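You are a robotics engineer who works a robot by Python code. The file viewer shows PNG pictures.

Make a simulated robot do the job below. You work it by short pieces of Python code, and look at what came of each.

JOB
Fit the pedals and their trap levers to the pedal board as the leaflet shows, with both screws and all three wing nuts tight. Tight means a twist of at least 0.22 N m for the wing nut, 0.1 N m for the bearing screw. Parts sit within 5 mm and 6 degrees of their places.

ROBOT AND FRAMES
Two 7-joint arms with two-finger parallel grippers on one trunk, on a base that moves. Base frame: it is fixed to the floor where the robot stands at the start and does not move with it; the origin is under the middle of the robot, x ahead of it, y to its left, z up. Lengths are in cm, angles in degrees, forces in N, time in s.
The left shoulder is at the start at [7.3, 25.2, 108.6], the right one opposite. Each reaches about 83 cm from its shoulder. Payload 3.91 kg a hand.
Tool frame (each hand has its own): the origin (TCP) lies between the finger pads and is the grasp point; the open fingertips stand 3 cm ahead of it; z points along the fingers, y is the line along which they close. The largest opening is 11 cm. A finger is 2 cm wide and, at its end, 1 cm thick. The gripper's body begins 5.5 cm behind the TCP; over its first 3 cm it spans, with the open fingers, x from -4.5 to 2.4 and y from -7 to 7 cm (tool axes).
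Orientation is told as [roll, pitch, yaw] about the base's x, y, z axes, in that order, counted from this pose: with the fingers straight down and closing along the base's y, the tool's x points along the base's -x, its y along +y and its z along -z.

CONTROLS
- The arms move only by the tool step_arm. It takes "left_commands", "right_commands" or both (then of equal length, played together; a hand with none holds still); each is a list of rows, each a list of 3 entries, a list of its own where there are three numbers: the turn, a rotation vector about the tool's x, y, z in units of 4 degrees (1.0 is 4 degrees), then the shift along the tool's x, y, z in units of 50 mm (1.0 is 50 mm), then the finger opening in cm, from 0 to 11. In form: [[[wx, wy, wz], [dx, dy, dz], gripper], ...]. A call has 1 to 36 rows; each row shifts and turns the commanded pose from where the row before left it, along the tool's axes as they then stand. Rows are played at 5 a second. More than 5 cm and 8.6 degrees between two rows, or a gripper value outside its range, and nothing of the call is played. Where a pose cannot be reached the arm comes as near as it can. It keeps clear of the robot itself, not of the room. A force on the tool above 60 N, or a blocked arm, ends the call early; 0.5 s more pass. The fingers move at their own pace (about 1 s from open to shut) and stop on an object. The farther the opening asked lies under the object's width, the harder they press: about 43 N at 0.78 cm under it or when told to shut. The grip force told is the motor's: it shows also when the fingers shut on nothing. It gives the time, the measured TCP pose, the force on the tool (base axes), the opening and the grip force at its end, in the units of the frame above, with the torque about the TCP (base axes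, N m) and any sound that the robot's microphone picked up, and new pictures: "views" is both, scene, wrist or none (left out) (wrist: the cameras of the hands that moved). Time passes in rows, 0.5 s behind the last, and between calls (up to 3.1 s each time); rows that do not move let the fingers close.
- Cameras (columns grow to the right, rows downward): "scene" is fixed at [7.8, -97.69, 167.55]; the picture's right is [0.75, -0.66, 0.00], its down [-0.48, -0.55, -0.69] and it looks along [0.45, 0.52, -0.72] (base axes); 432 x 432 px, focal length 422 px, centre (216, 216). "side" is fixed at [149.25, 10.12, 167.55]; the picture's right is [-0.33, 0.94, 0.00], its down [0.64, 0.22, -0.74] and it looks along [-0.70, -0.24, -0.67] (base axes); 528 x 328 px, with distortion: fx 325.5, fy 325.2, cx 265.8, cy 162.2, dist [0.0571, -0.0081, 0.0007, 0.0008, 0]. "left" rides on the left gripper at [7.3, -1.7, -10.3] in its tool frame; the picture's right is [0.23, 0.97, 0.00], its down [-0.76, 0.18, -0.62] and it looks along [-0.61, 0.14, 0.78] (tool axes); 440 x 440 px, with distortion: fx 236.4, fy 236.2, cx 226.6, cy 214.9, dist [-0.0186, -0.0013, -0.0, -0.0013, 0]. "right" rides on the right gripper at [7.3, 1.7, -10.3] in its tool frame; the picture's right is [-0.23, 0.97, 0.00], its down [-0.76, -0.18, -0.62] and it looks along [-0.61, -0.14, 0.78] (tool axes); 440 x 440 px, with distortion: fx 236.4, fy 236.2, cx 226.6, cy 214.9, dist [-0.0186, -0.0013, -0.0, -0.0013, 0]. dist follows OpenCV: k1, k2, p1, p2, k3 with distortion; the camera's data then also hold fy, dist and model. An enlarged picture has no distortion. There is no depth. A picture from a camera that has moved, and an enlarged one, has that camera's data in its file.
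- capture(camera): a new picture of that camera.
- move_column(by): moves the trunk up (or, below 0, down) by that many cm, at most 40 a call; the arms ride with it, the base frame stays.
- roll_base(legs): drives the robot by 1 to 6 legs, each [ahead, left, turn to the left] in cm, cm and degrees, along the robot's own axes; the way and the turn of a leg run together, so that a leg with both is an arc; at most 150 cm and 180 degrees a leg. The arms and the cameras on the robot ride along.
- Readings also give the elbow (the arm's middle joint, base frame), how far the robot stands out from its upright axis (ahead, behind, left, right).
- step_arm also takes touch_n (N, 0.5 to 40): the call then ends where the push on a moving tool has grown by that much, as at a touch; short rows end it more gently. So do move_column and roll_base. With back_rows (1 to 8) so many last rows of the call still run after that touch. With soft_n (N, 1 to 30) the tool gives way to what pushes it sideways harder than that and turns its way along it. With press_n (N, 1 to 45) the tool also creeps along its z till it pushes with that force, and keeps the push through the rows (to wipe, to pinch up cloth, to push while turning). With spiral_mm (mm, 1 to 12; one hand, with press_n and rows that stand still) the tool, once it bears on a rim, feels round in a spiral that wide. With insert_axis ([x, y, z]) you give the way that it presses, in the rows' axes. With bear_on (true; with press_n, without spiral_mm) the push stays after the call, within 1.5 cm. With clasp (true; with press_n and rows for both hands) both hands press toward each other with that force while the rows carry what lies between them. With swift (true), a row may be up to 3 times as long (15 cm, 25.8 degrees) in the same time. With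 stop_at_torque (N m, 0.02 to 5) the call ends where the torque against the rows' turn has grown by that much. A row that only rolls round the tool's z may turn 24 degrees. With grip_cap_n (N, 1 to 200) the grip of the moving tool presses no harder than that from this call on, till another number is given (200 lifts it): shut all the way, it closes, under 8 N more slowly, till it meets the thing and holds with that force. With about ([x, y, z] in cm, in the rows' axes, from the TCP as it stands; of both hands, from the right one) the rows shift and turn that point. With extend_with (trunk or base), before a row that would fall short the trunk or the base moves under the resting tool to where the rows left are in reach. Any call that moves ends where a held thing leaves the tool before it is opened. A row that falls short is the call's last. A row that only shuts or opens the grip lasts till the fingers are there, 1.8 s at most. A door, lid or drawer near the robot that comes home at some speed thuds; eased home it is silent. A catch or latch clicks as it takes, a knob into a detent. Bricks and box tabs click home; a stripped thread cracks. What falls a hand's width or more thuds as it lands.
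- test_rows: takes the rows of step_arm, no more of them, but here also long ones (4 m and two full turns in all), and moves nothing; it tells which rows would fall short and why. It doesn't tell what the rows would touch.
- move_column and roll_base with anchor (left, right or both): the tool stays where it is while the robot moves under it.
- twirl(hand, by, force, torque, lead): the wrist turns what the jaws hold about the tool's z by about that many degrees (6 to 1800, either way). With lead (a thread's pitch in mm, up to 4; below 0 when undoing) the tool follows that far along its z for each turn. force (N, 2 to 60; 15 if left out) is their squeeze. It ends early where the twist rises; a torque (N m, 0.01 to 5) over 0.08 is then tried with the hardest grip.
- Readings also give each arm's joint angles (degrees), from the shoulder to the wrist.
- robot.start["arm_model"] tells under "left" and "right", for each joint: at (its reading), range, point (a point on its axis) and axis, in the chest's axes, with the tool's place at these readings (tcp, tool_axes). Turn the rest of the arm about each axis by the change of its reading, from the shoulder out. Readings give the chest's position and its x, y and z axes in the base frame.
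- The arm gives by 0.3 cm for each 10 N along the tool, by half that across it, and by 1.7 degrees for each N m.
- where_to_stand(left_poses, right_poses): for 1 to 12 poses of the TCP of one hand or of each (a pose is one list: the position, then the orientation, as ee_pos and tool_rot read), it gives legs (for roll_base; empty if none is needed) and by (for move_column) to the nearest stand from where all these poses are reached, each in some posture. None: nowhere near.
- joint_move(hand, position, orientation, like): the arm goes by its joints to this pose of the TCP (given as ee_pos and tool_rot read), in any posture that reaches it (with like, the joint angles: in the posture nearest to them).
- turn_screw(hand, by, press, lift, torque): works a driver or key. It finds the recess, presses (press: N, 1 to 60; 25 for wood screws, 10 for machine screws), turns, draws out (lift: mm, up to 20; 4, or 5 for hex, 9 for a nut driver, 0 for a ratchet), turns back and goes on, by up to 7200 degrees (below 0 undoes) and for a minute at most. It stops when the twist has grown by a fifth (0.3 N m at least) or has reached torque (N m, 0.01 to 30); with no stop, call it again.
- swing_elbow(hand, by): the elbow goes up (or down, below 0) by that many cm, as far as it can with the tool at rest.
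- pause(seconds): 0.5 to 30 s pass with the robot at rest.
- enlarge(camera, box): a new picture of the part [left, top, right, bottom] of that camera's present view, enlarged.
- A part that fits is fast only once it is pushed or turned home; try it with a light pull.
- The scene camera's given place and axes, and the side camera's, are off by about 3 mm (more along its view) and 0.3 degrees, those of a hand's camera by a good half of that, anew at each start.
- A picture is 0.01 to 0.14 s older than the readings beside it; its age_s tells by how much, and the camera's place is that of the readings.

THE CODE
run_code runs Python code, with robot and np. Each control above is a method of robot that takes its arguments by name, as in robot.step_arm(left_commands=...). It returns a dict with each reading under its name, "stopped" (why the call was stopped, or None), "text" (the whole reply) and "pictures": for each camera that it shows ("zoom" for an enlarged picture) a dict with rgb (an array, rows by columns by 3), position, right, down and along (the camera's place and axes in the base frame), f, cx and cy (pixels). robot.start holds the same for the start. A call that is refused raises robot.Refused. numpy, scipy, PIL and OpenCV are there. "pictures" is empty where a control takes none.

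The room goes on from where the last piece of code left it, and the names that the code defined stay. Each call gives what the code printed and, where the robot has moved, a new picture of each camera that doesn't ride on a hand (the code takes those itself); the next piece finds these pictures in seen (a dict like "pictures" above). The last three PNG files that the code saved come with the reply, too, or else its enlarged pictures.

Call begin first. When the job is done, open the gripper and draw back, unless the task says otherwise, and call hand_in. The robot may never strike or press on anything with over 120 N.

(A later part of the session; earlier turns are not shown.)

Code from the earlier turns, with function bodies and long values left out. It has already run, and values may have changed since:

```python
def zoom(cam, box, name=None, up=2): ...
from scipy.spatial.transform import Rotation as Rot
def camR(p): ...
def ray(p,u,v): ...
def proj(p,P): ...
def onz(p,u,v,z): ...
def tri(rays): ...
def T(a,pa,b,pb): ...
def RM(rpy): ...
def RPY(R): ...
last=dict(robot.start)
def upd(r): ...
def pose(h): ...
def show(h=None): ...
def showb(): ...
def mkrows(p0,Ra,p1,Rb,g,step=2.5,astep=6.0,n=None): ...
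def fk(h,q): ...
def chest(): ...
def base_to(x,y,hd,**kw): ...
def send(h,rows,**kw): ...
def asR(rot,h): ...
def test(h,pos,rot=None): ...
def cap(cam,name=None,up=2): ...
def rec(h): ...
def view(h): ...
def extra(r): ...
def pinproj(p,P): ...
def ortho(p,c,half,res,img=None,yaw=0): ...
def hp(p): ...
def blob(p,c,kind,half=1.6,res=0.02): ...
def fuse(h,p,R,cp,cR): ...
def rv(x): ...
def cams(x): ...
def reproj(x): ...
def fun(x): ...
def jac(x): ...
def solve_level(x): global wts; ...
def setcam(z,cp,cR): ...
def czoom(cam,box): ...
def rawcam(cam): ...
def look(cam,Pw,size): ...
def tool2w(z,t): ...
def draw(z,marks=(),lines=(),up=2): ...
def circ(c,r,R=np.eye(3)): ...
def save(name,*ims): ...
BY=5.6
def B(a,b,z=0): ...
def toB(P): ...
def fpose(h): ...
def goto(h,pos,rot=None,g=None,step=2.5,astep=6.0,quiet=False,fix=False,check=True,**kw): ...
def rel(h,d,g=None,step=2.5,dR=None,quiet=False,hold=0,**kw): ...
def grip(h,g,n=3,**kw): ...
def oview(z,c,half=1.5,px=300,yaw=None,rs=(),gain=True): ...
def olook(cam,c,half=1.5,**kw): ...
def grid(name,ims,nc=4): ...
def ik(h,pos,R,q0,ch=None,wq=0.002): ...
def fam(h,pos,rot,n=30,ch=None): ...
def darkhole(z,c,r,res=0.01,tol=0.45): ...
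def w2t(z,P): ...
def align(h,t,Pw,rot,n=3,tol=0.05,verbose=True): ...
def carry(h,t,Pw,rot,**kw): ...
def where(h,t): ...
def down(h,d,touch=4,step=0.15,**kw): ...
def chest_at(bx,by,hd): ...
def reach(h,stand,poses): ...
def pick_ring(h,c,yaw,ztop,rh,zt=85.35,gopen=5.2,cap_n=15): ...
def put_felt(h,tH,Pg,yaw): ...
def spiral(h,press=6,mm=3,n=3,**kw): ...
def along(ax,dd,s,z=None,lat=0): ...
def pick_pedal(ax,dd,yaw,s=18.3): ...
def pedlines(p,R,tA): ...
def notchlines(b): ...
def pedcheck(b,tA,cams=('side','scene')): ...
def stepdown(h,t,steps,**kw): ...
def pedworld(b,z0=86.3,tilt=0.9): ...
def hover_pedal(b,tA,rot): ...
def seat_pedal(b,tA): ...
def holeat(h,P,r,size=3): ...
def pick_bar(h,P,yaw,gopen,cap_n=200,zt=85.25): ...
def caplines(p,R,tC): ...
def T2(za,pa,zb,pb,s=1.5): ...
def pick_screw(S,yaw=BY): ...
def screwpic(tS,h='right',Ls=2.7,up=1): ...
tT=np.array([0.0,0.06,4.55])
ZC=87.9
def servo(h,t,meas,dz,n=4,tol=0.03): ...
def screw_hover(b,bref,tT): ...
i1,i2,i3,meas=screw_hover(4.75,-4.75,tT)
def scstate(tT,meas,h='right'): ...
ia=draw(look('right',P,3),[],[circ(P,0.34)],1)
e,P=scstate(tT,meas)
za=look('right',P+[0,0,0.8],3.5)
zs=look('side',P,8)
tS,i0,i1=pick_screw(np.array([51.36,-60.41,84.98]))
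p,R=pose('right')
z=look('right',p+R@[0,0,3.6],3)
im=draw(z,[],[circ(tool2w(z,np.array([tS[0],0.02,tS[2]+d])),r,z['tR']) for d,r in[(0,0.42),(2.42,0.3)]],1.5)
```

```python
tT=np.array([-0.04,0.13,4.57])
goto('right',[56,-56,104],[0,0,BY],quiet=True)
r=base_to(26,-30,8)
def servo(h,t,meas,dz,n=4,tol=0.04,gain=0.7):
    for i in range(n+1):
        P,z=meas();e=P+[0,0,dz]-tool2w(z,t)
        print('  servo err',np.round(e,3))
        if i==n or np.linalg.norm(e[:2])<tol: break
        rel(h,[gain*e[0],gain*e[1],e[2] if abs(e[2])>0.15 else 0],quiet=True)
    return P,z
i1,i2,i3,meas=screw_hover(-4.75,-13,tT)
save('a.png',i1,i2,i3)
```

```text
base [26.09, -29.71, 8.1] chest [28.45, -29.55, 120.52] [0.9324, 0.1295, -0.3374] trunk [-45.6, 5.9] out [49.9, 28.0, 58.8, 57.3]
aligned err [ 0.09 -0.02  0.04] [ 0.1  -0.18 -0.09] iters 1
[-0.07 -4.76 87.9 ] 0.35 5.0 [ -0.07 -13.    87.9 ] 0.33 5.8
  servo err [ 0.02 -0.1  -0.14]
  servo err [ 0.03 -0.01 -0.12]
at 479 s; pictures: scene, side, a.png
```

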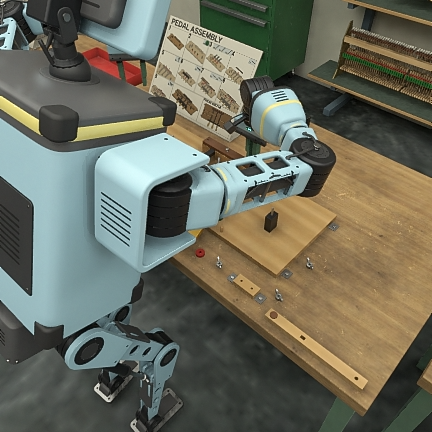

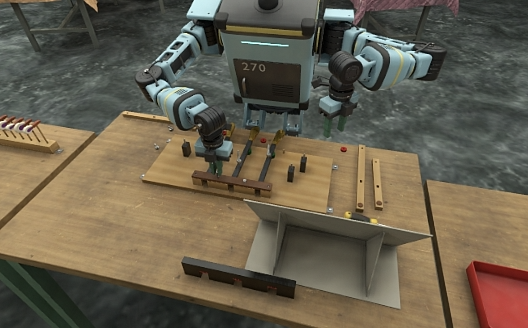

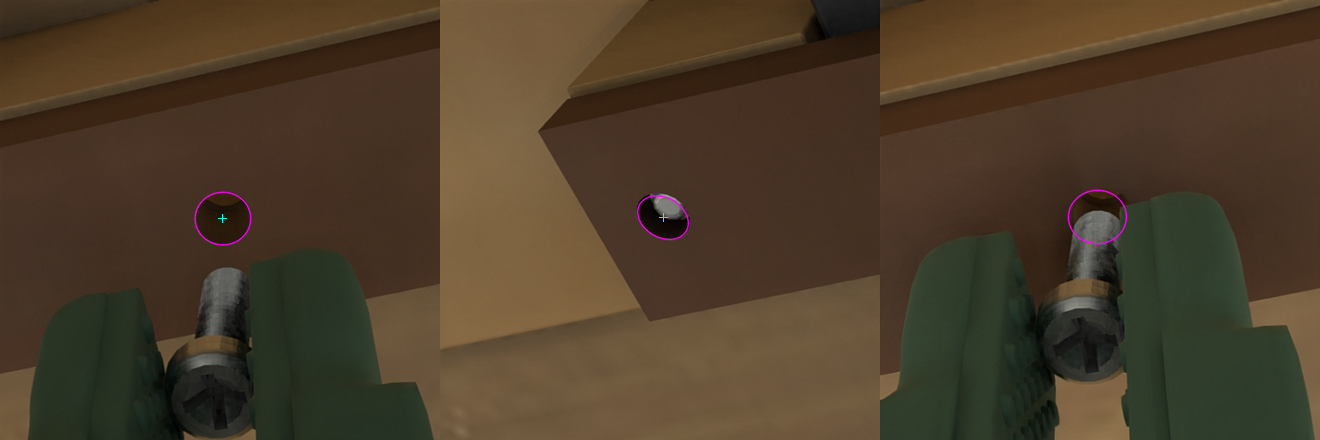

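```python
r=down('right',1.0,touch=2.5,step=0.1);e,P=scstate(tT,meas)
if not r['stopped']:
    rel('right',[0,0.07,0],quiet=True)
    r=down('right',0.7,touch=2.5,step=0.1);e,P=scstate(tT,meas)
save('a.png',draw(look('right',P,3),[],[circ(P,0.34)],1),draw(look('side',P,8),up=2)[110:550,300:750])
```

```text
down 0.96 of 1.0 pos [79.77, -31.44, 91.87] F [0.6, 0.3, 0.3] M [-0.02, 0.02, -0.02] w 0.98 None
hole-tip [-0.06 -0.03  0.58] F [0.6, 0.3, 0.3] M [-0.02, 0.02, -0.02]
  >> stopped in row 4 (right hand): the force on the tool changed by as much as was asked; the commanded pose now lies on the row's line, as far along as the tool got
down 0.15 of 0.7 pos [79.74, -31.32, 91.71] F [0.0, 0.7, 0.6] M [0.01, 0.0, -0.03] w 0.98 stopped in row 4 (right hand): the force on the tool changed by as much as was asked; the commanded pose now lies on the row's line, as far along as the tool got
hole-tip [-0.   -0.15  0.72] F [0.0, 0.7, 0.6] M [0.01, 0.0, -0.03]
at 483 s; pictures: scene, side, a.png
```

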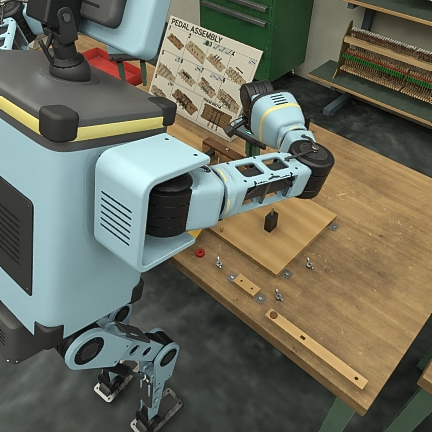

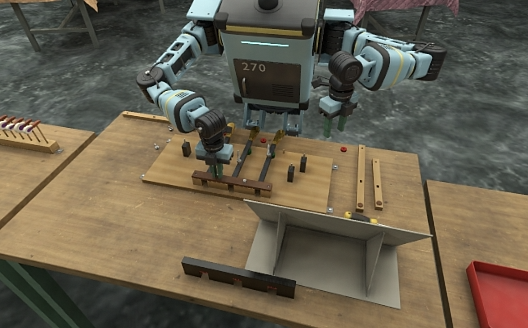

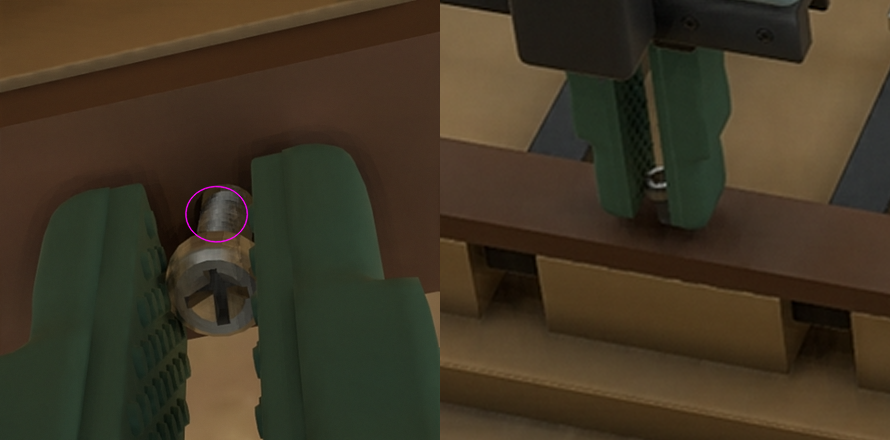

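```python
rel('right',[0,-0.1,0.08],quiet=True);e,P=scstate(tT,meas)
r=down('right',0.85,touch=2.5,step=0.08);e,P=scstate(tT,meas)
save('a.png',draw(look('right',P,3),[],[circ(P,0.34)],1),draw(look('side',P,8),up=2)[110:550,300:750])
```

```text
hole-tip [-0.05  0.01  0.74] F [-0.5, 0.6, -0.6] M [0.03, 0.04, 0.01]
  >> stopped in row 3 (right hand): the force on the tool changed by as much as was asked; the commanded pose now lies on the row's line, as far along as the tool got
down -0.02 of 0.85 pos [79.86, -31.46, 91.75] F [-0.4, -0.1, -0.5] M [-0.02, -0.01, 0.05] w 0.98 stopped in row 3 (right hand): the force on the tool changed by as much as was asked; the commanded pose now lies on the row's line, as far along as the tool got
hole-tip [-0.01 -0.05  0.72] F [-0.4, -0.1, -0.5] M [-0.02, -0.01, 0.05]
at 485 s; pictures: scene, side, a.png
```

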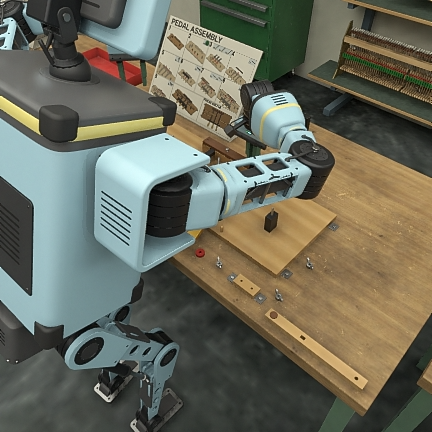

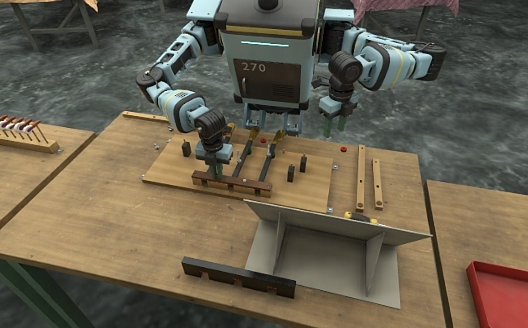

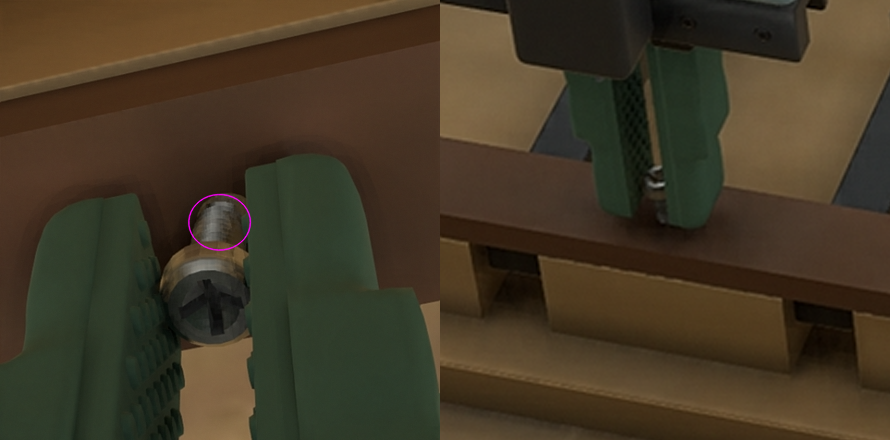

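```python
grip('right',2.2,n=3)
rel('right',[0,0,5],step=1,quiet=True)
P=B(0,-4.75,ZC)
za=look('right',P+[0,0,0.8],3.5);zs=look('side',B(0,0,88),8)
save('a.png',draw(za,[],[circ(P+[0,0,dz],0.42) for dz in(1.0,1.7)]+[circ(P,0.34)],1.3),draw(zs,[],up=2.4)[150:600,250:1050])
```

```text
R pos [79.86, -31.46, 91.75] rot [-0.2, 0.1, 5.7] F [-0.2, -0.6, -0.8] M [0.0, -0.01, 0.0] w 2.17 gf 0.1 elb [66.17, -59.36, 110.84] q [94.9, 21.0, -81.4, 83.4, 75.1, -91.3, 63.4]
at 487 s; pictures: scene, side, a.png
```

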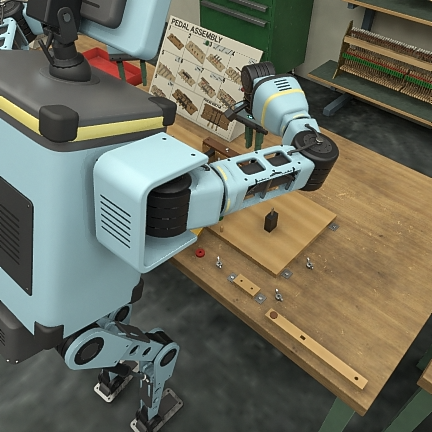

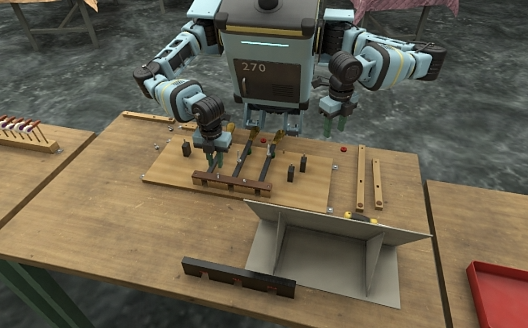

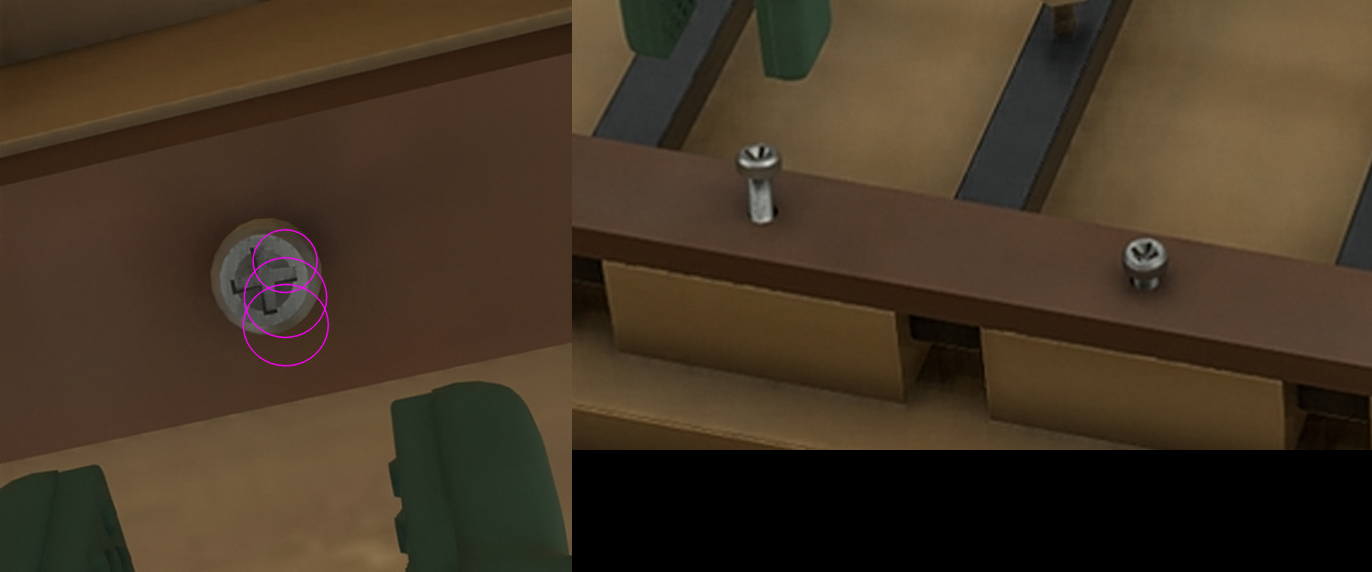

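```python
Hd,e=tri([ray(za,264/1.3,276/1.3),ray(zs,(759-572+250)/2.4,(153+150)/2.4)]);print(toB(Hd),e)
print('first head',toB(onz(zs,(1145-572+250)/2.4,(250+150)/2.4,88.9)))
goto('right',B(6,-4.75,98),[0,0,BY],g=6,quiet=True)
zb=look('right',B(0,-4.75,88.8),4);zc=look('right',B(0,4.75,88.8),4);zd=look('right',B(0,-13,87.9),3)
save('a.png',oview(zb,[*B(0,-4.75)[:2],Hd[2]],1.8,px=440,rs=[0.34]),oview(zc,B(0,4.75,88.9),1.8,px=440,rs=[0.34]),oview(zd,B(0,-13,87.9),1.0,px=440,rs=[0.34]))
```

```text
[-0.47 -4.88 89.45] [0.02, 0.02]
first head [-0.03  4.74 88.9 ]
at 488 s; pictures: scene, side, a.png
```

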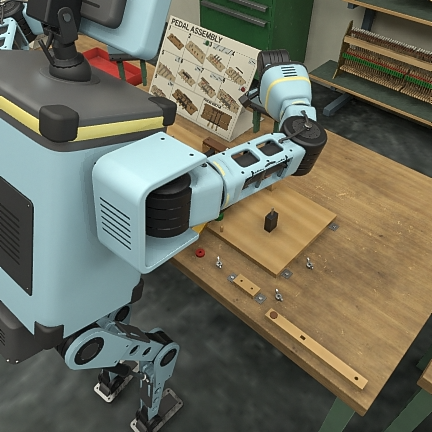

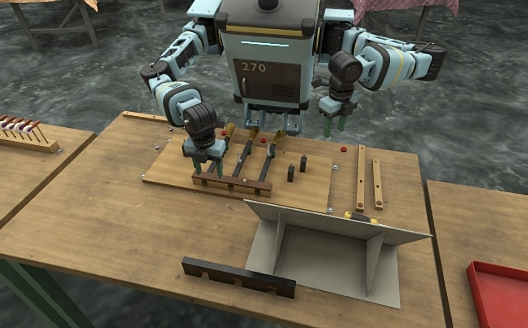

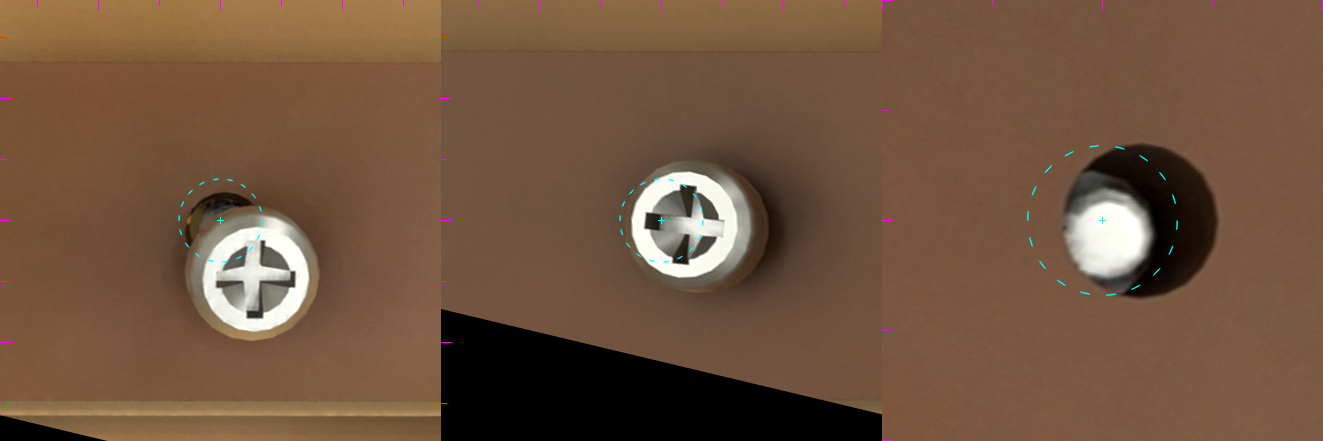

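```python
h='right';Y2=BY+90
goto(h,B(0,-4.8,97),[0,0,Y2],g=2.8,quiet=True)
goto(h,B(0,-4.8,93.2),[0,0,Y2],step=1,quiet=True)
align(h,[0,0,0],B(-0.02,-4.8,93.2),[0,0,Y2],n=2)
r=down(h,1.55,touch=3,step=0.3)
align(h,[0,0,0],B(-0.02,-4.8,91.65),[0,0,Y2],n=1)
ia=draw(look(h,B(0,-4.75,89),3.5),[],[circ(B(0,-4.75,89.45),0.42)],1)
grip(h,0,n=8,grip_cap_n=7)
ib=draw(look(h,B(0,-4.75,89),3.5),[],[circ(B(0,-4.75,89.45),0.42)],1)
r=down(h,0.6,touch=2.5,step=0.08)
ic=draw(look(h,B(0,-4.75,89),3.5),[],[circ(B(0,-4.75,89.45),0.42)],1)
save('a.png',ia,ib,ic)
```

```text
aligned err [-0.   -0.03 -0.05] [0.02 0.02 0.3 ] iters 2
down 1.65 of 1.55 pos [79.64, -31.3, 91.63] F [0.2, 0.7, -0.4] M [-0.04, -0.01, 0.01] w 2.79 None
aligned err [ 0.02 -0.01  0.  ] [0.04 0.05 0.23] iters 1
R pos [79.58, -31.24, 91.59] rot [-0.1, 0.0, 95.3] F [0.0, 0.5, -0.3] M [0.01, -0.01, 0.01] w 0.99 gf 21.4 elb [66.36, -59.08, 111.82] q [97.0, 21.2, -84.8, 83.8, 77.3, -88.8, -25.2]
  >> stopped in row 4 (right hand): the force on the tool changed by as much as was asked; the commanded pose now lies on the row's line, as far along as the tool got
down 0.01 of 0.6 pos [79.57, -31.23, 91.58] F [0.2, -0.3, 0.7] M [0.0, 0.03, 0.03] w 0.99 stopped in row 4 (right hand): the force on the tool changed by as much as was asked; the commanded pose now lies on the row's line, as far along as the tool got
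at 500 s; pictures: scene, side, a.png
```

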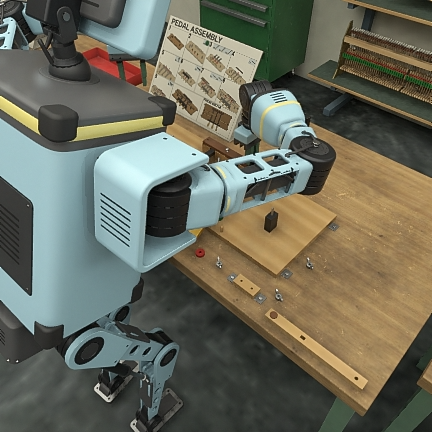

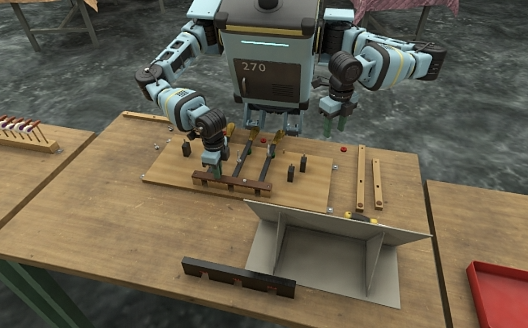

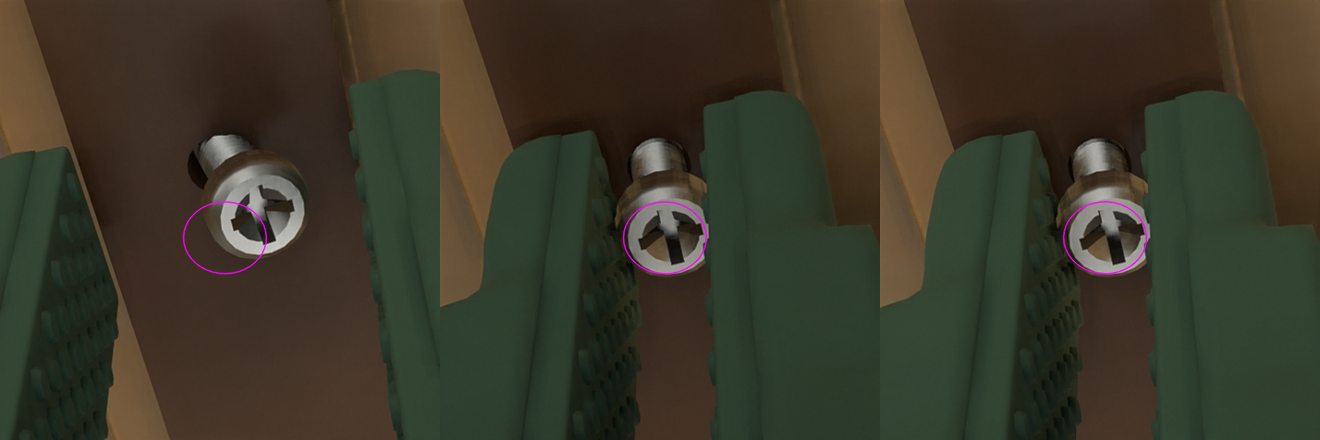

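```python
r=spiral('right',press=4,mm=1.5)
print(toB(fpose('right')[0]))
save('a.png',draw(look(h,B(0,-4.75,89),3.5),[],[circ(B(0,-4.75,88.9),0.42)],1),draw(look('side',B(0,0,88),8),[],up=2)[110:550,200:900])
```

```text
>> the right tool went since the first touch: [0.04, 0.03, 0.0]
pos [79.69, -31.13, 90.97] rot [0.2, 0.2, 96.1] F [-2.3, -1.7, 4.7] M [0.0, -0.02, -0.01] w 0.99
[ 0.04 -4.68 90.95]
at 518 s; pictures: scene, side, a.png
```

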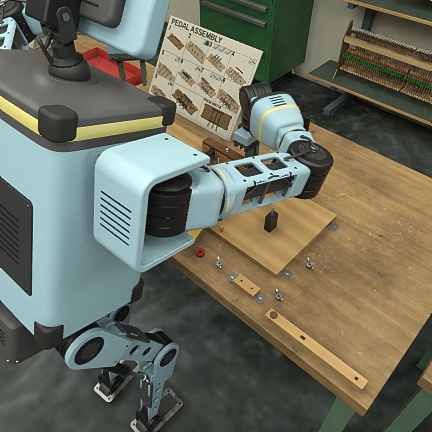

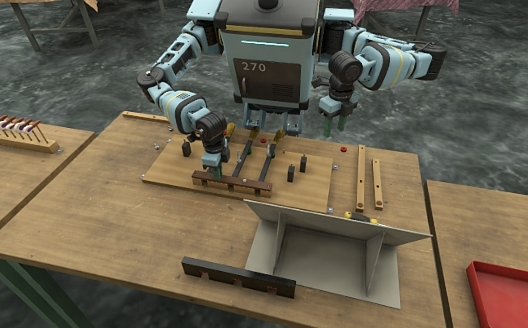

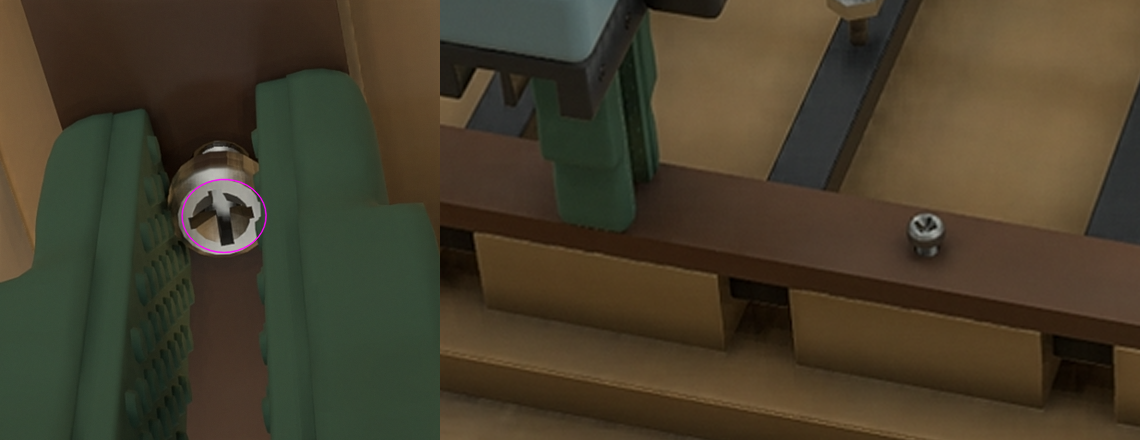

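```python
rel('right',[0,0,0.12],quiet=True)
grip('right',2.2,n=3)
rel('right',[0,0,6],step=1,quiet=True)
zs0=look('side',B(0,0,88),8)
goto('right',[74,-40,108],[0,0,45],quiet=True)
goto('right',[62,-55,112],[0,0,BY],g=6,quiet=True)
r=base_to(23,-10,5.6)
goto('left',[72,22,104],[0,0,96],g=9,quiet=True)
goto('left',[76,25,98],[0,0,96],g=9,fix=True)
cD=np.array([77.8,17.5,83.6])
zD1=look('left',cD,16);o1=oview(zD1,cD,7,px=700,yaw=96)
goto('left',[75,35,98],[0,0,96],g=9,fix=True)
cD2=np.array([76.8,27.5,83.2]);zD2=look('left',cD2,14);o2=oview(zD2,cD2,6,px=600,yaw=96)
save('a.png',o1,o2);save('b.png',draw(zs0,up=2)[110:400,200:900])
```

```text
R pos [79.67, -31.0, 91.09] rot [0.2, 0.3, 95.7] F [0.2, 0.1, 0.5] M [-0.01, 0.02, 0.0] w 2.2 gf 0.1 elb [66.24, -58.78, 110.59] q [94.7, 20.3, -82.4, 82.4, 75.0, -90.2, -26.6]
base [22.73, -10.86, 5.7] chest [25.85, -10.2, 119.87] [0.9313, 0.089, -0.3533] trunk [-45.0, 6.5] out [48.6, 28.0, 58.9, 62.4]
L pos [75.89, 24.98, 98.13] rot [0.0, -0.1, 95.9] F [0.7, -0.2, 0.4] M [-0.01, -0.02, 0.01] w 9.04 gf 0.1 elb [48.53, 39.21, 118.28] q [107.9, 45.5, -89.5, 83.9, -91.7, 88.5, -51.3]
L pos [74.83, 35.1, 98.06] rot [-0.1, 0.2, 96.2] F [-1.4, 0.0, 0.0] M [0.01, 0.0, 0.04] w 9.04 gf 0.0 elb [44.82, 42.03, 117.9] q [107.0, 53.7, -88.2, 77.9, -91.8, 88.3, -65.1]
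at 534 s; pictures: scene, side, a.png, b.png
```

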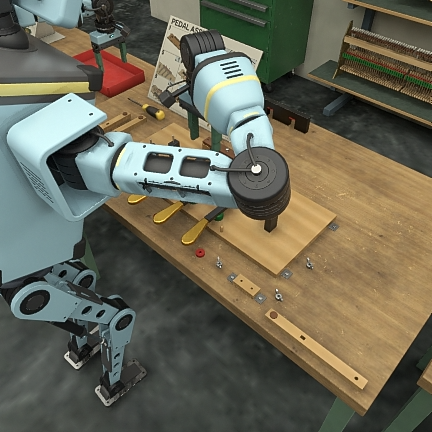

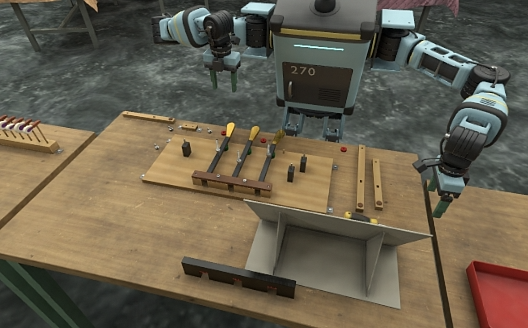

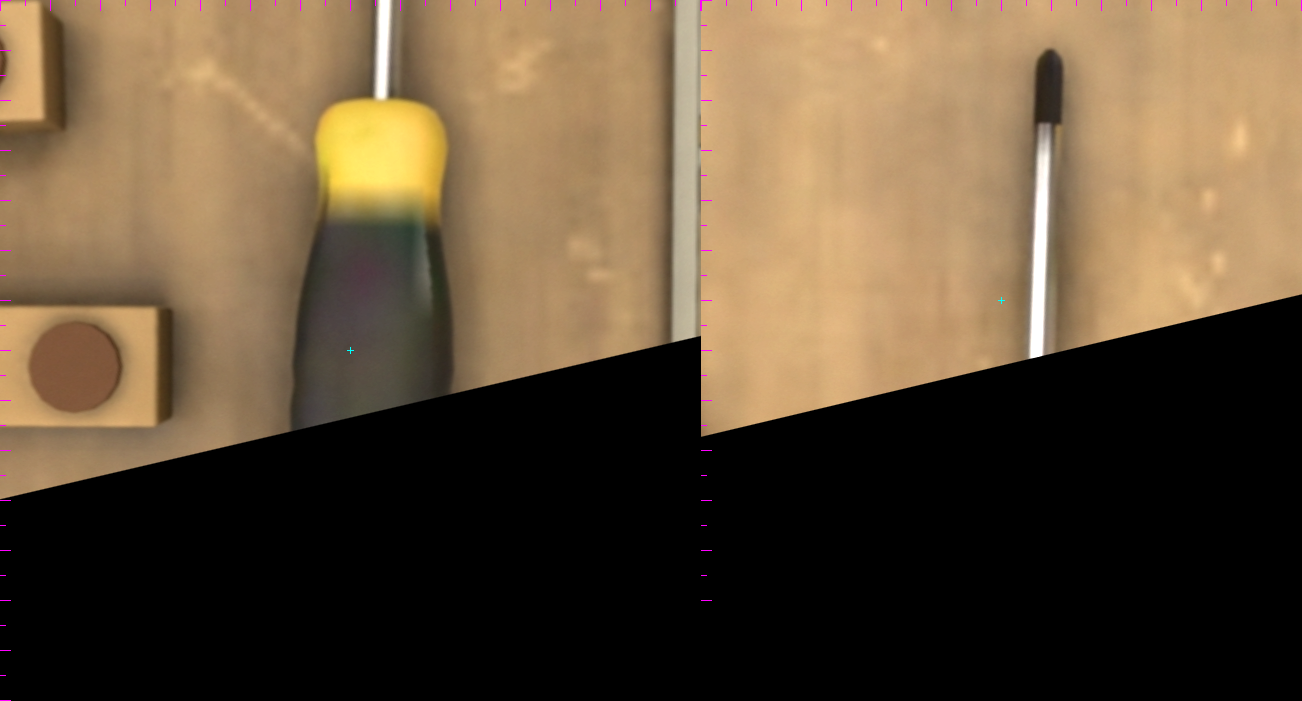

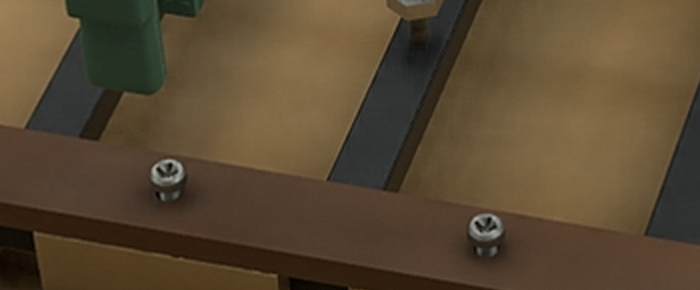

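```python
goto('left',[77,18,101],[0,0,96],g=9,fix=True)
cD=np.array([78.2,16.5,83.6])
zD3=look('left',cD,18);o3=oview(zD3,cD,7,px=700,yaw=96)
tipx=along(cD2,96,5.0,lat=-0.96);print(tipx)
zt=look('scene',[77.5,21,83.5],22)
save('a.png',o3,draw(zt,[tipx],up=1.62))
```

```text
L pos [77.0, 18.07, 100.91] rot [0.2, 0.4, 96.2] F [0.1, -0.3, 0.4] M [0.02, 0.0, 0.02] w 9.04 gf 0.1 elb [51.48, 35.49, 119.03] q [109.4, 37.6, -87.4, 83.0, -90.6, 91.7, -43.9]
[77.23 32.57 83.2 ]
at 537 s; pictures: scene, side, a.png
```

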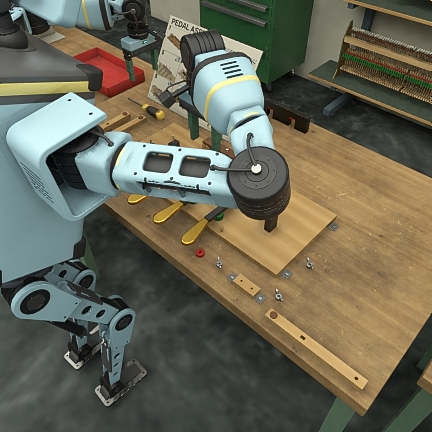

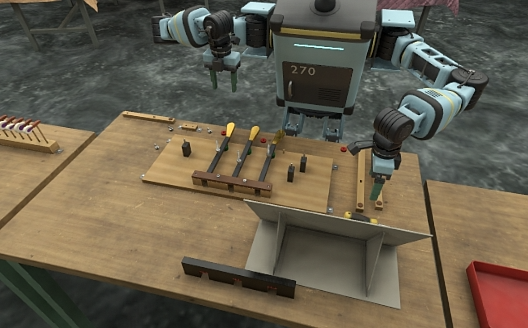

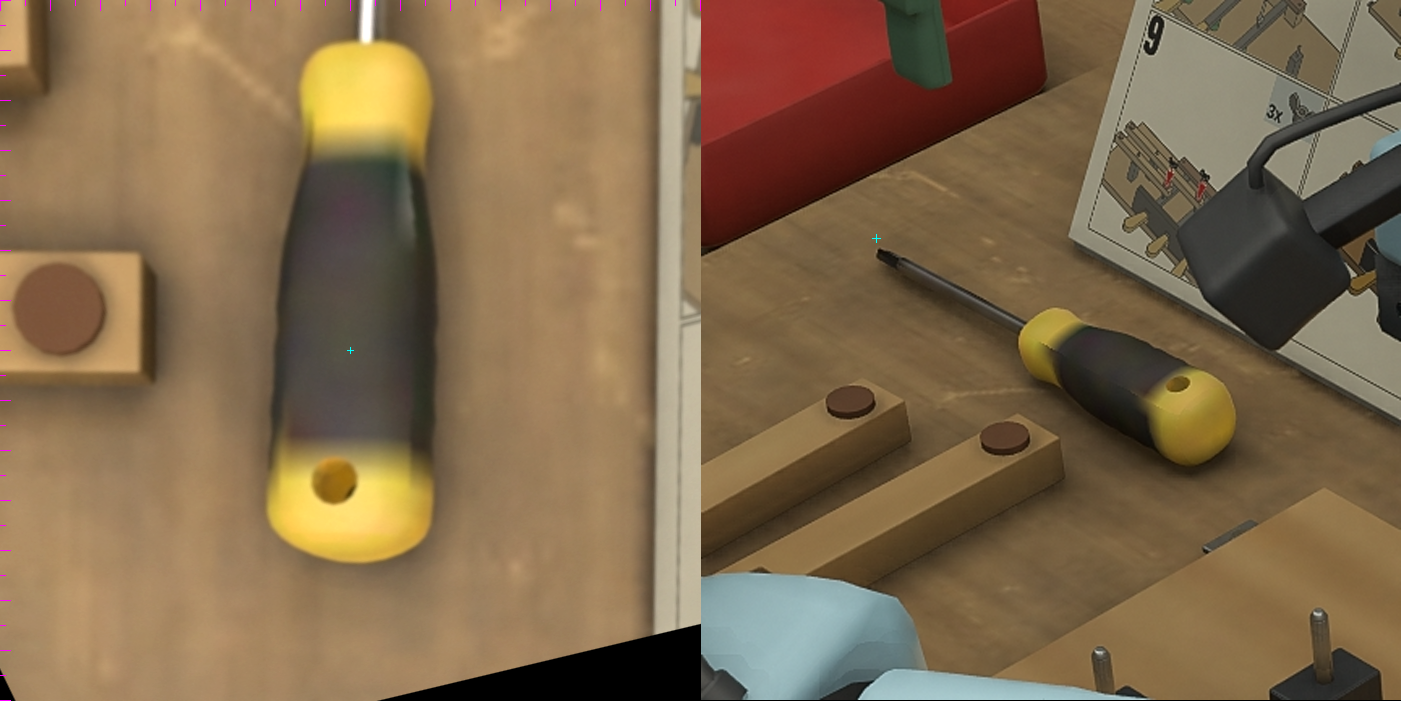

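```python
def rayto(z,P): o=np.array(z['position']);d=np.array(P)-o;return o,d/np.linalg.norm(d)
Dt,e=tri([rayto(zD2,tipx),ray(zt,(877-701)/1.62,252/1.62)]);print(Dt,e)
Dr,e=tri([rayto(zD3,along(cD,96,-2.7,lat=0.0)),ray(zt,(1193-701)/1.62,420/1.62)]);print(Dr,e)
ax=(Dt-Dr)/np.linalg.norm(Dt-Dr);print(ax,np.degrees(np.arctan2(ax[1],ax[0])),np.degrees(np.arcsin(ax[2])))
De=Dr-ax*1.55;LD=np.linalg.norm(Dt-De);print(De,LD)
def drvlines(E,ax,L=None):
    L=LD if L is None else L
    u=np.cross(ax,[0.3,0.2,0.9]);u/=np.linalg.norm(u);Rr=np.c_[u,np.cross(ax,u),ax]
    return [[E,E+ax*L]]+[circ(E+ax*s,r,Rr) for s,r in[(1.2,1.63),(5.2,1.6),(9.3,1.3),(L-1.5,0.28)]]
save('a.png',draw(zt,[],drvlines(De,ax),1.4),draw(zD3,[],drvlines(De,ax),1.37))
```

```text
[77.22 32.68 82.56] [0.01, 0.01]
[78.6  13.74 83.48] [0.15, 0.15]
[-0.07  1.   -0.05] 94.15423476226756 -2.755498502473712
[78.71 12.19 83.55] 20.565261908769937
at 537 s; pictures: a.png
```

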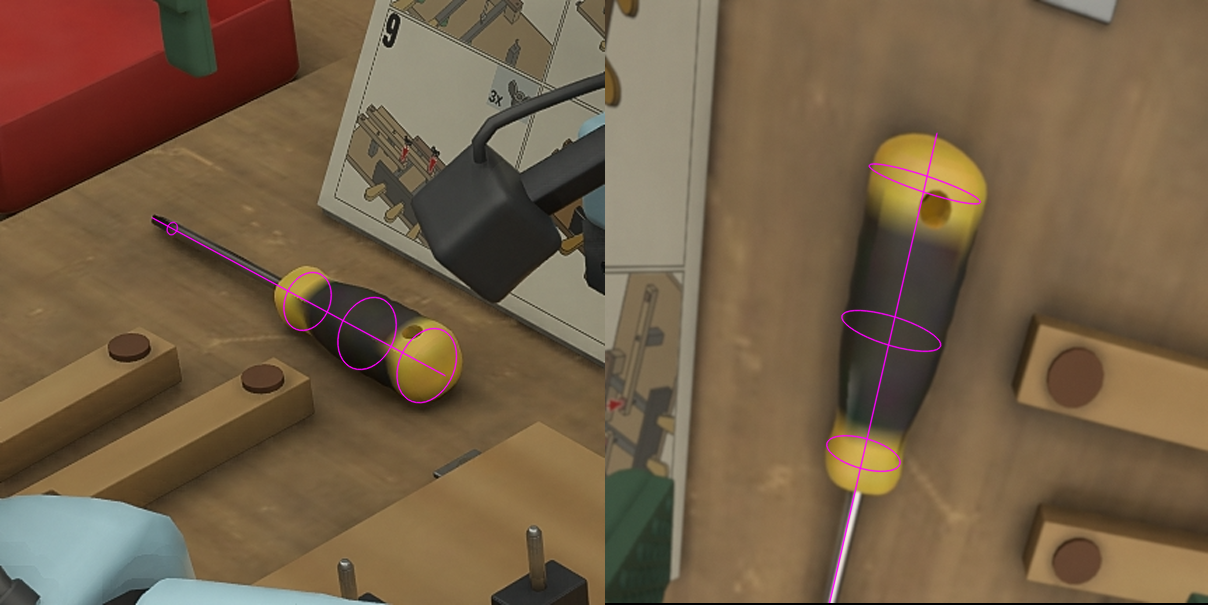

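```python
De=np.array([78.68,12.2,83.72]);ax=(Dt-De)/np.linalg.norm(Dt-De);LD=20.5
DRV0=(De.copy(),ax.copy())
yD=np.degrees(np.arctan2(ax[1],ax[0]));Pg=De+ax*5.6;print(Pg,yD)
pick_bar('left',Pg,yD,4.4,zt=85.3)
pL0,RL0=fpose('left');tE=RL0.T@(De-pL0);aE=RL0.T@ax;print(tE,aE)
rel('left',[0,0,3],step=0.6,hold=2)
p,R=fpose('left')
zt=look('scene',p,24);zl=czoom('left',[110,20,350,260])
save('a.png',draw(zt,[],drvlines(p+R@tE,R@aE),1.4),draw(zl,[],drvlines(p+R@tE,R@aE),1.37))
```

```text
[78.28 17.78 83.41] 94.06928826776915
aligned err [-0.02  0.01  0.06] [ 0.02 -0.04 -0.42] iters 2
down 2.7 of 2.7 pos [78.38, 17.82, 85.27] F [0.0, 0.4, 0.3] M [-0.01, 0.01, 0.01] w 4.41 None
aligned err [-0.04  0.14  0.05] [ 0.09 -0.06 -0.22] iters 1
L pos [78.29, 17.73, 85.18] rot [0.0, 0.0, 94.3] F [-0.4, 0.2, 0.6] M [-0.01, -0.01, 0.0] w 3.24 gf 43.0 elb [52.55, 32.89, 112.17] q [97.1, 32.3, -93.4, 72.9, -98.0, 76.5, -49.2]
[5.46 0.05 1.53] [-1.   -0.    0.05]
L pos [78.07, 17.91, 88.28] rot [0.0, 0.1, 94.3] F [-0.6, 1.1, -1.0] M [-0.03, 0.0, -0.01] w 3.24 gf 43.1 elb [52.43, 33.5, 113.24] q [99.6, 33.6, -92.4, 75.5, -96.8, 79.4, -48.4]
at 545 s; pictures: scene, side, a.png
```

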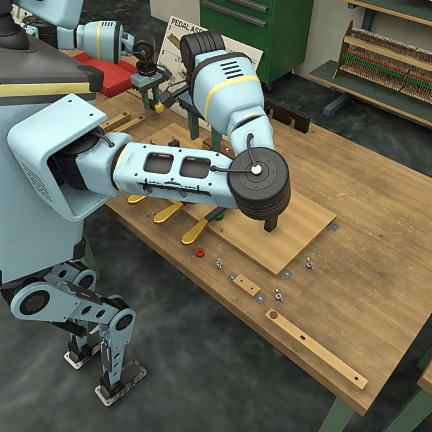

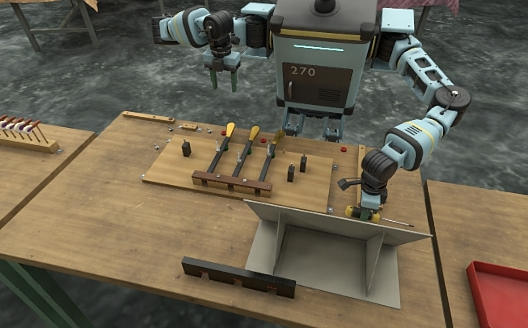

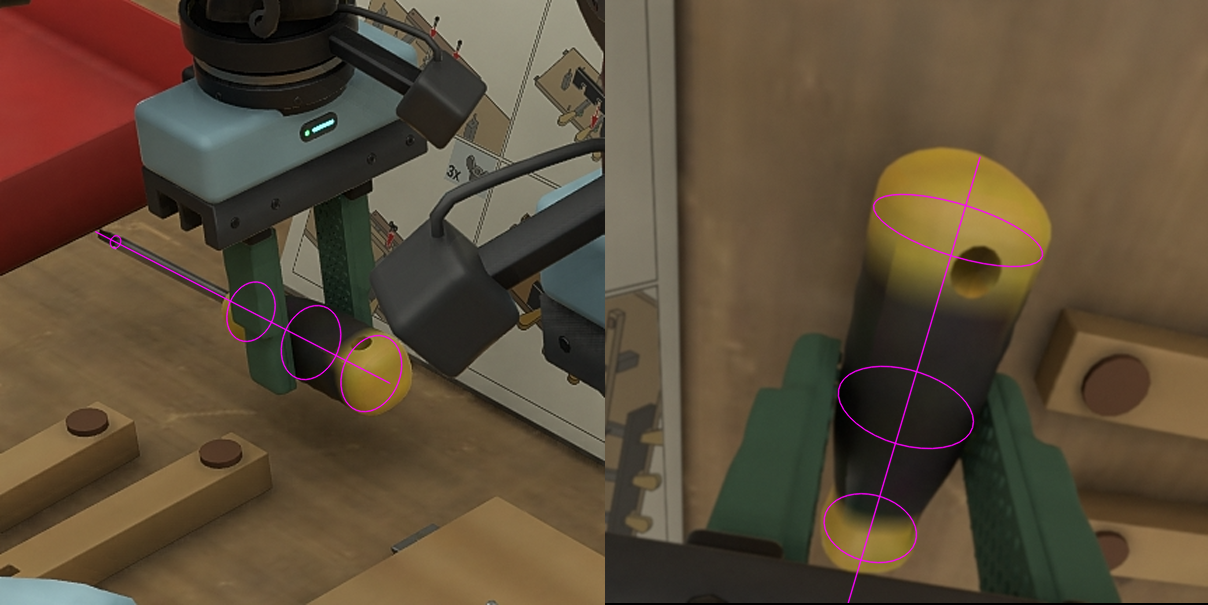

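```python
goto('left',[70,16,106],[0,0,yD],quiet=True)
def Rho(az):
    # left tool orientation: driver axis straight down, fingers pointing to azimuth az
    zt=np.array([np.cos(np.radians(az)),np.sin(np.radians(az)),0]);xt=np.array([0,0,1.]);R=np.c_[xt,np.cross(zt,xt),zt]
    v=R@aE;return Rot.align_vectors([[0,0,-1]],[v])[0].as_matrix()@R
for Eh in [np.array([62,-8,116.]),np.array([64,-4,116.])]:
  for az in [-85,-70,-55]:
    R=Rho(az);p=Eh-R@tE
    q,e,pts=ik('left',p,R,np.array(last['left_joint angles']));print(Eh,az,'L',round(e,2),np.round(q),np.round(pts[3]),test('left',p,R)['text'][:160])
    q,e,pts=ik('right',Eh-[0,0,3],RM([0,0,az+90]),np.array(last['right_joint angles']));print('      R',round(e,2),np.round(q),np.round(pts[3]))
for b in (4.75,-4.75):
    for st in [(26,-29,8),(24,-24,8)]:
        reach('right',st,[[*B(0,b)[:2],106,0,0,BY]])
save('a.png',np.zeros((8,8,3),np.uint8))
```

```text
[ 62.  -8. 116.] -85 L 0.0 [ 68.  42. -54. 123. -67.  32. -44.] [ 44.  37. 103.] every row is in reach
      R 0.0 [ 121.   16.  -79.  105.  103. -100.   92.] [ 63. -38. 126.]
[ 62.  -8. 116.] -70 L 0.0 [  59.   40.  -49.  134. -112.   29.   -5.] [42. 37. 99.] every row is in reach
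      R 0.0 [ 120.   16.  -78.  105.  103. -101.   77.] [ 63. -38. 125.]
[ 62.  -8. 116.] -55 L 0.0 [  41.   23.  -35.  142. -142.   50.    6.] [37. 28. 91.] every row is in reach
      R 0.0 [ 119.   16.  -77.  105.  102. -102.   62.] [ 63. -38. 125.]
[ 64.  -4. 116.] -85 L 0.0 [ 65.  44. -47. 119. -58.  39. -52.] [ 42.  38. 102.] every row is in reach
      R 0.0 [ 121.    9.  -80.   95.  102. -100.   88.] [ 63. -34. 126.]
[ 64.  -4. 116.] -70 L 0.0 [ 78.  54. -68. 130. -85.  12. -22.] [ 42.  42. 108.] every row is in reach
      R 0.0 [ 121.    9.  -79.   95.  101. -101.   73.] [ 63. -34. 126.]
[ 64.  -4. 116.] -55 L 0.0 [  42.   31.  -30.  139. -130.   44.    2.] [37. 32. 93.] every row is in reach
      R 0.0 [ 120.    9.  -79.   95.  101. -102.   59.] [ 63. -34. 125.]
   [np.float64(78.76648122614404), np.float64(-21.7576698500863), 106, 0, 0, 5.6] err 0.0 [114.   9. -85.  75.  92. -96.  69.] elb [ 68. -50. 121.]
   [np.float64(78.76648122614404), np.float64(-21.7576698500863), 106, 0, 0, 5.6] err 0.0 [113.  16. -84.  78.  91. -97.  65.] elb [ 66. -49. 121.]
   [np.float64(79.69351877385597), np.float64(-31.212330149913697), 106, 0, 0, 5.6] err 0.0 [113.  24. -83.  87.  91. -98.  66.] elb [ 67. -59. 121.]
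   [np.float64(79.69351877385597), np.float64(-31.212330149913697), 106, 0, 0, 5.6] err 0.0 [112.  30. -83.  87.  91. -98.  60.] elb [ 64. -58. 121.]
at 547 s; pictures: scene, side, a.png
```

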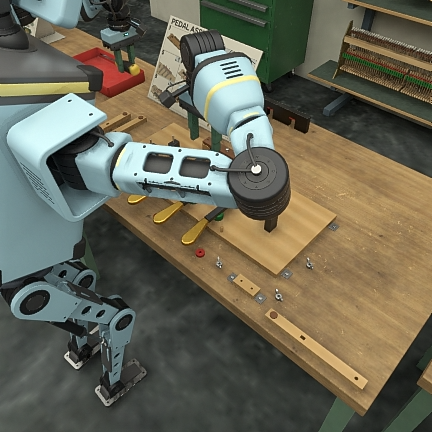

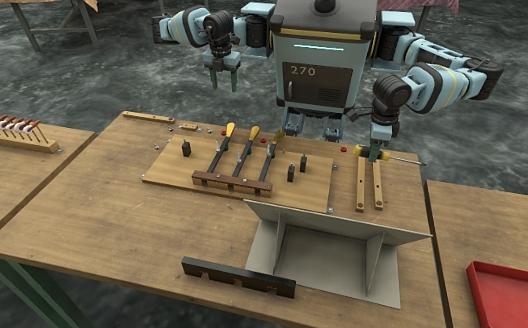

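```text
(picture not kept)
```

```python
Eh=np.array([64,-9,117.]);AZ=-88;RH=Rho(AZ);pH=Eh-RH@tE
goto('left',[66,5,112],[0,0,yD],quiet=True)
goto('left',pH,RH,astep=5,fix=True)
p,R=fpose('left')
zs=look('side',p+R@(tE+aE*10),40);zc=look('scene',p+R@(tE+aE*10),25)
save('a.png',draw(zs,[],drvlines(p+R@tE,R@aE),2)[:,250:850],draw(zc,[],drvlines(p+R@tE,R@aE),1.5))
```

```text
L pos [64.01, -7.21, 111.61] rot [1.9, 86.8, 94.0] F [-0.7, -0.6, -0.4] M [0.0, -0.02, -0.02] w 3.24 gf 42.9 elb [46.37, 35.63, 103.2] q [72.5, 38.2, -55.4, 116.9, -60.4, 35.7, -48.8]
at 554 s; pictures: scene, side, a.png
```

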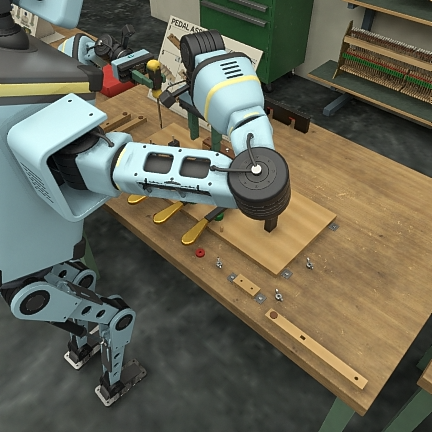

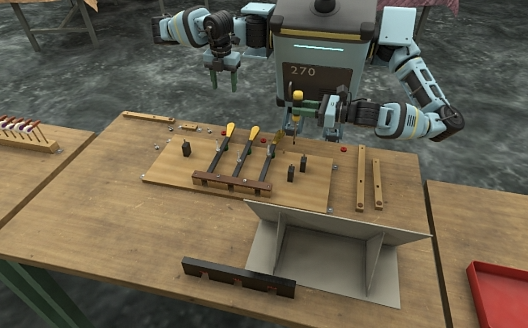

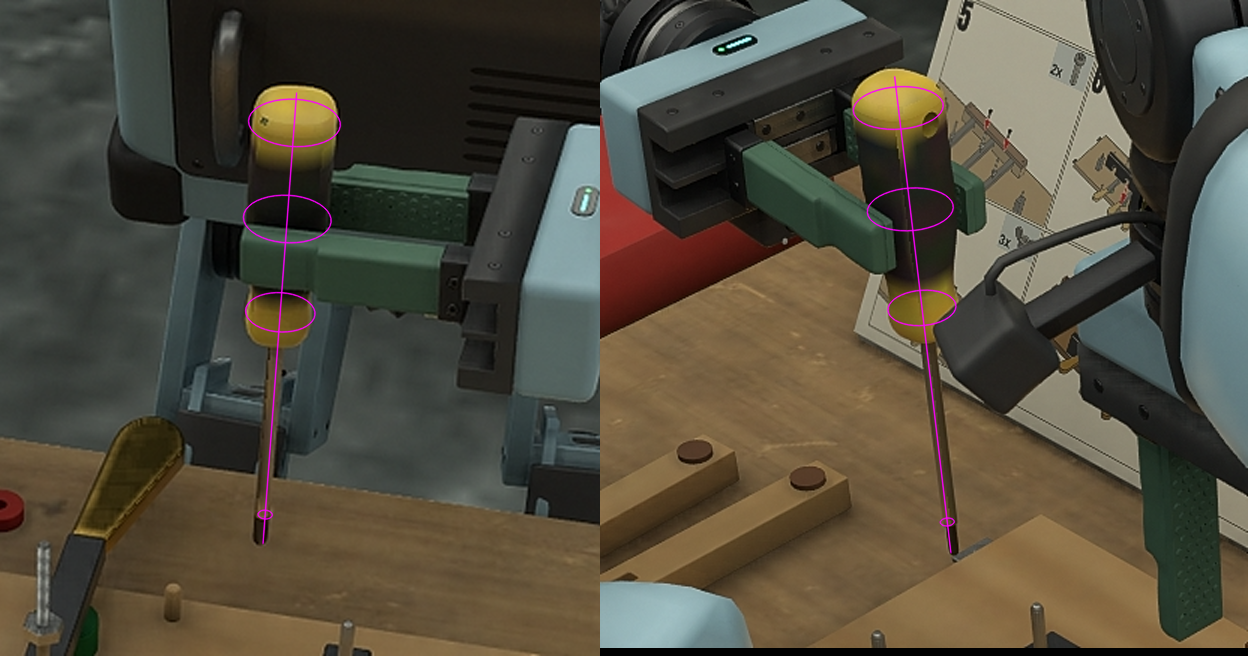

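```python
Pt,e1=tri([ray(zs,510/2,544/2),ray(zc,354/1.5,556/1.5)]);Pr,e2=tri([ray(zs,544.5/2,118/2),ray(zc,297/1.5,104/1.5)])
print(Pt,e1,Pr,e2,(Pt-Pr)/np.linalg.norm(Pt-Pr))
YR=AZ+90
goto('right',[64,-28,126],[0,0,YR],g=5.5,quiet=True)
goto('right',[Pr[0],Pr[1],123],[0,0,YR],g=5.5,fix=True)
zr=czoom('right',[150,10,330,190])
axn=(Pt-Pr)/np.linalg.norm(Pt-Pr)
save('a.png',draw(zr,[Pt],drvlines(Pr-axn*1.2,axn),1.7),draw(look('side',Pr,40),up=2)[:,200:850])
```

```text
[64.11 -9.11 96.41] [0.03, 0.03] [ 64.01  -9.01 115.93] [0.0, 0.0] [ 0.01 -0.01 -1.  ]
R pos [63.94, -9.06, 122.86] rot [0.1, 0.1, 1.7] F [-0.4, 0.0, -0.4] M [0.03, -0.02, -0.02] w 5.51 gf 0.1 elb [58.45, -38.76, 135.98] q [141.6, 16.4, -88.3, 93.1, 120.5, -98.3, 83.0]
at 558 s; pictures: scene, side, a.png
```

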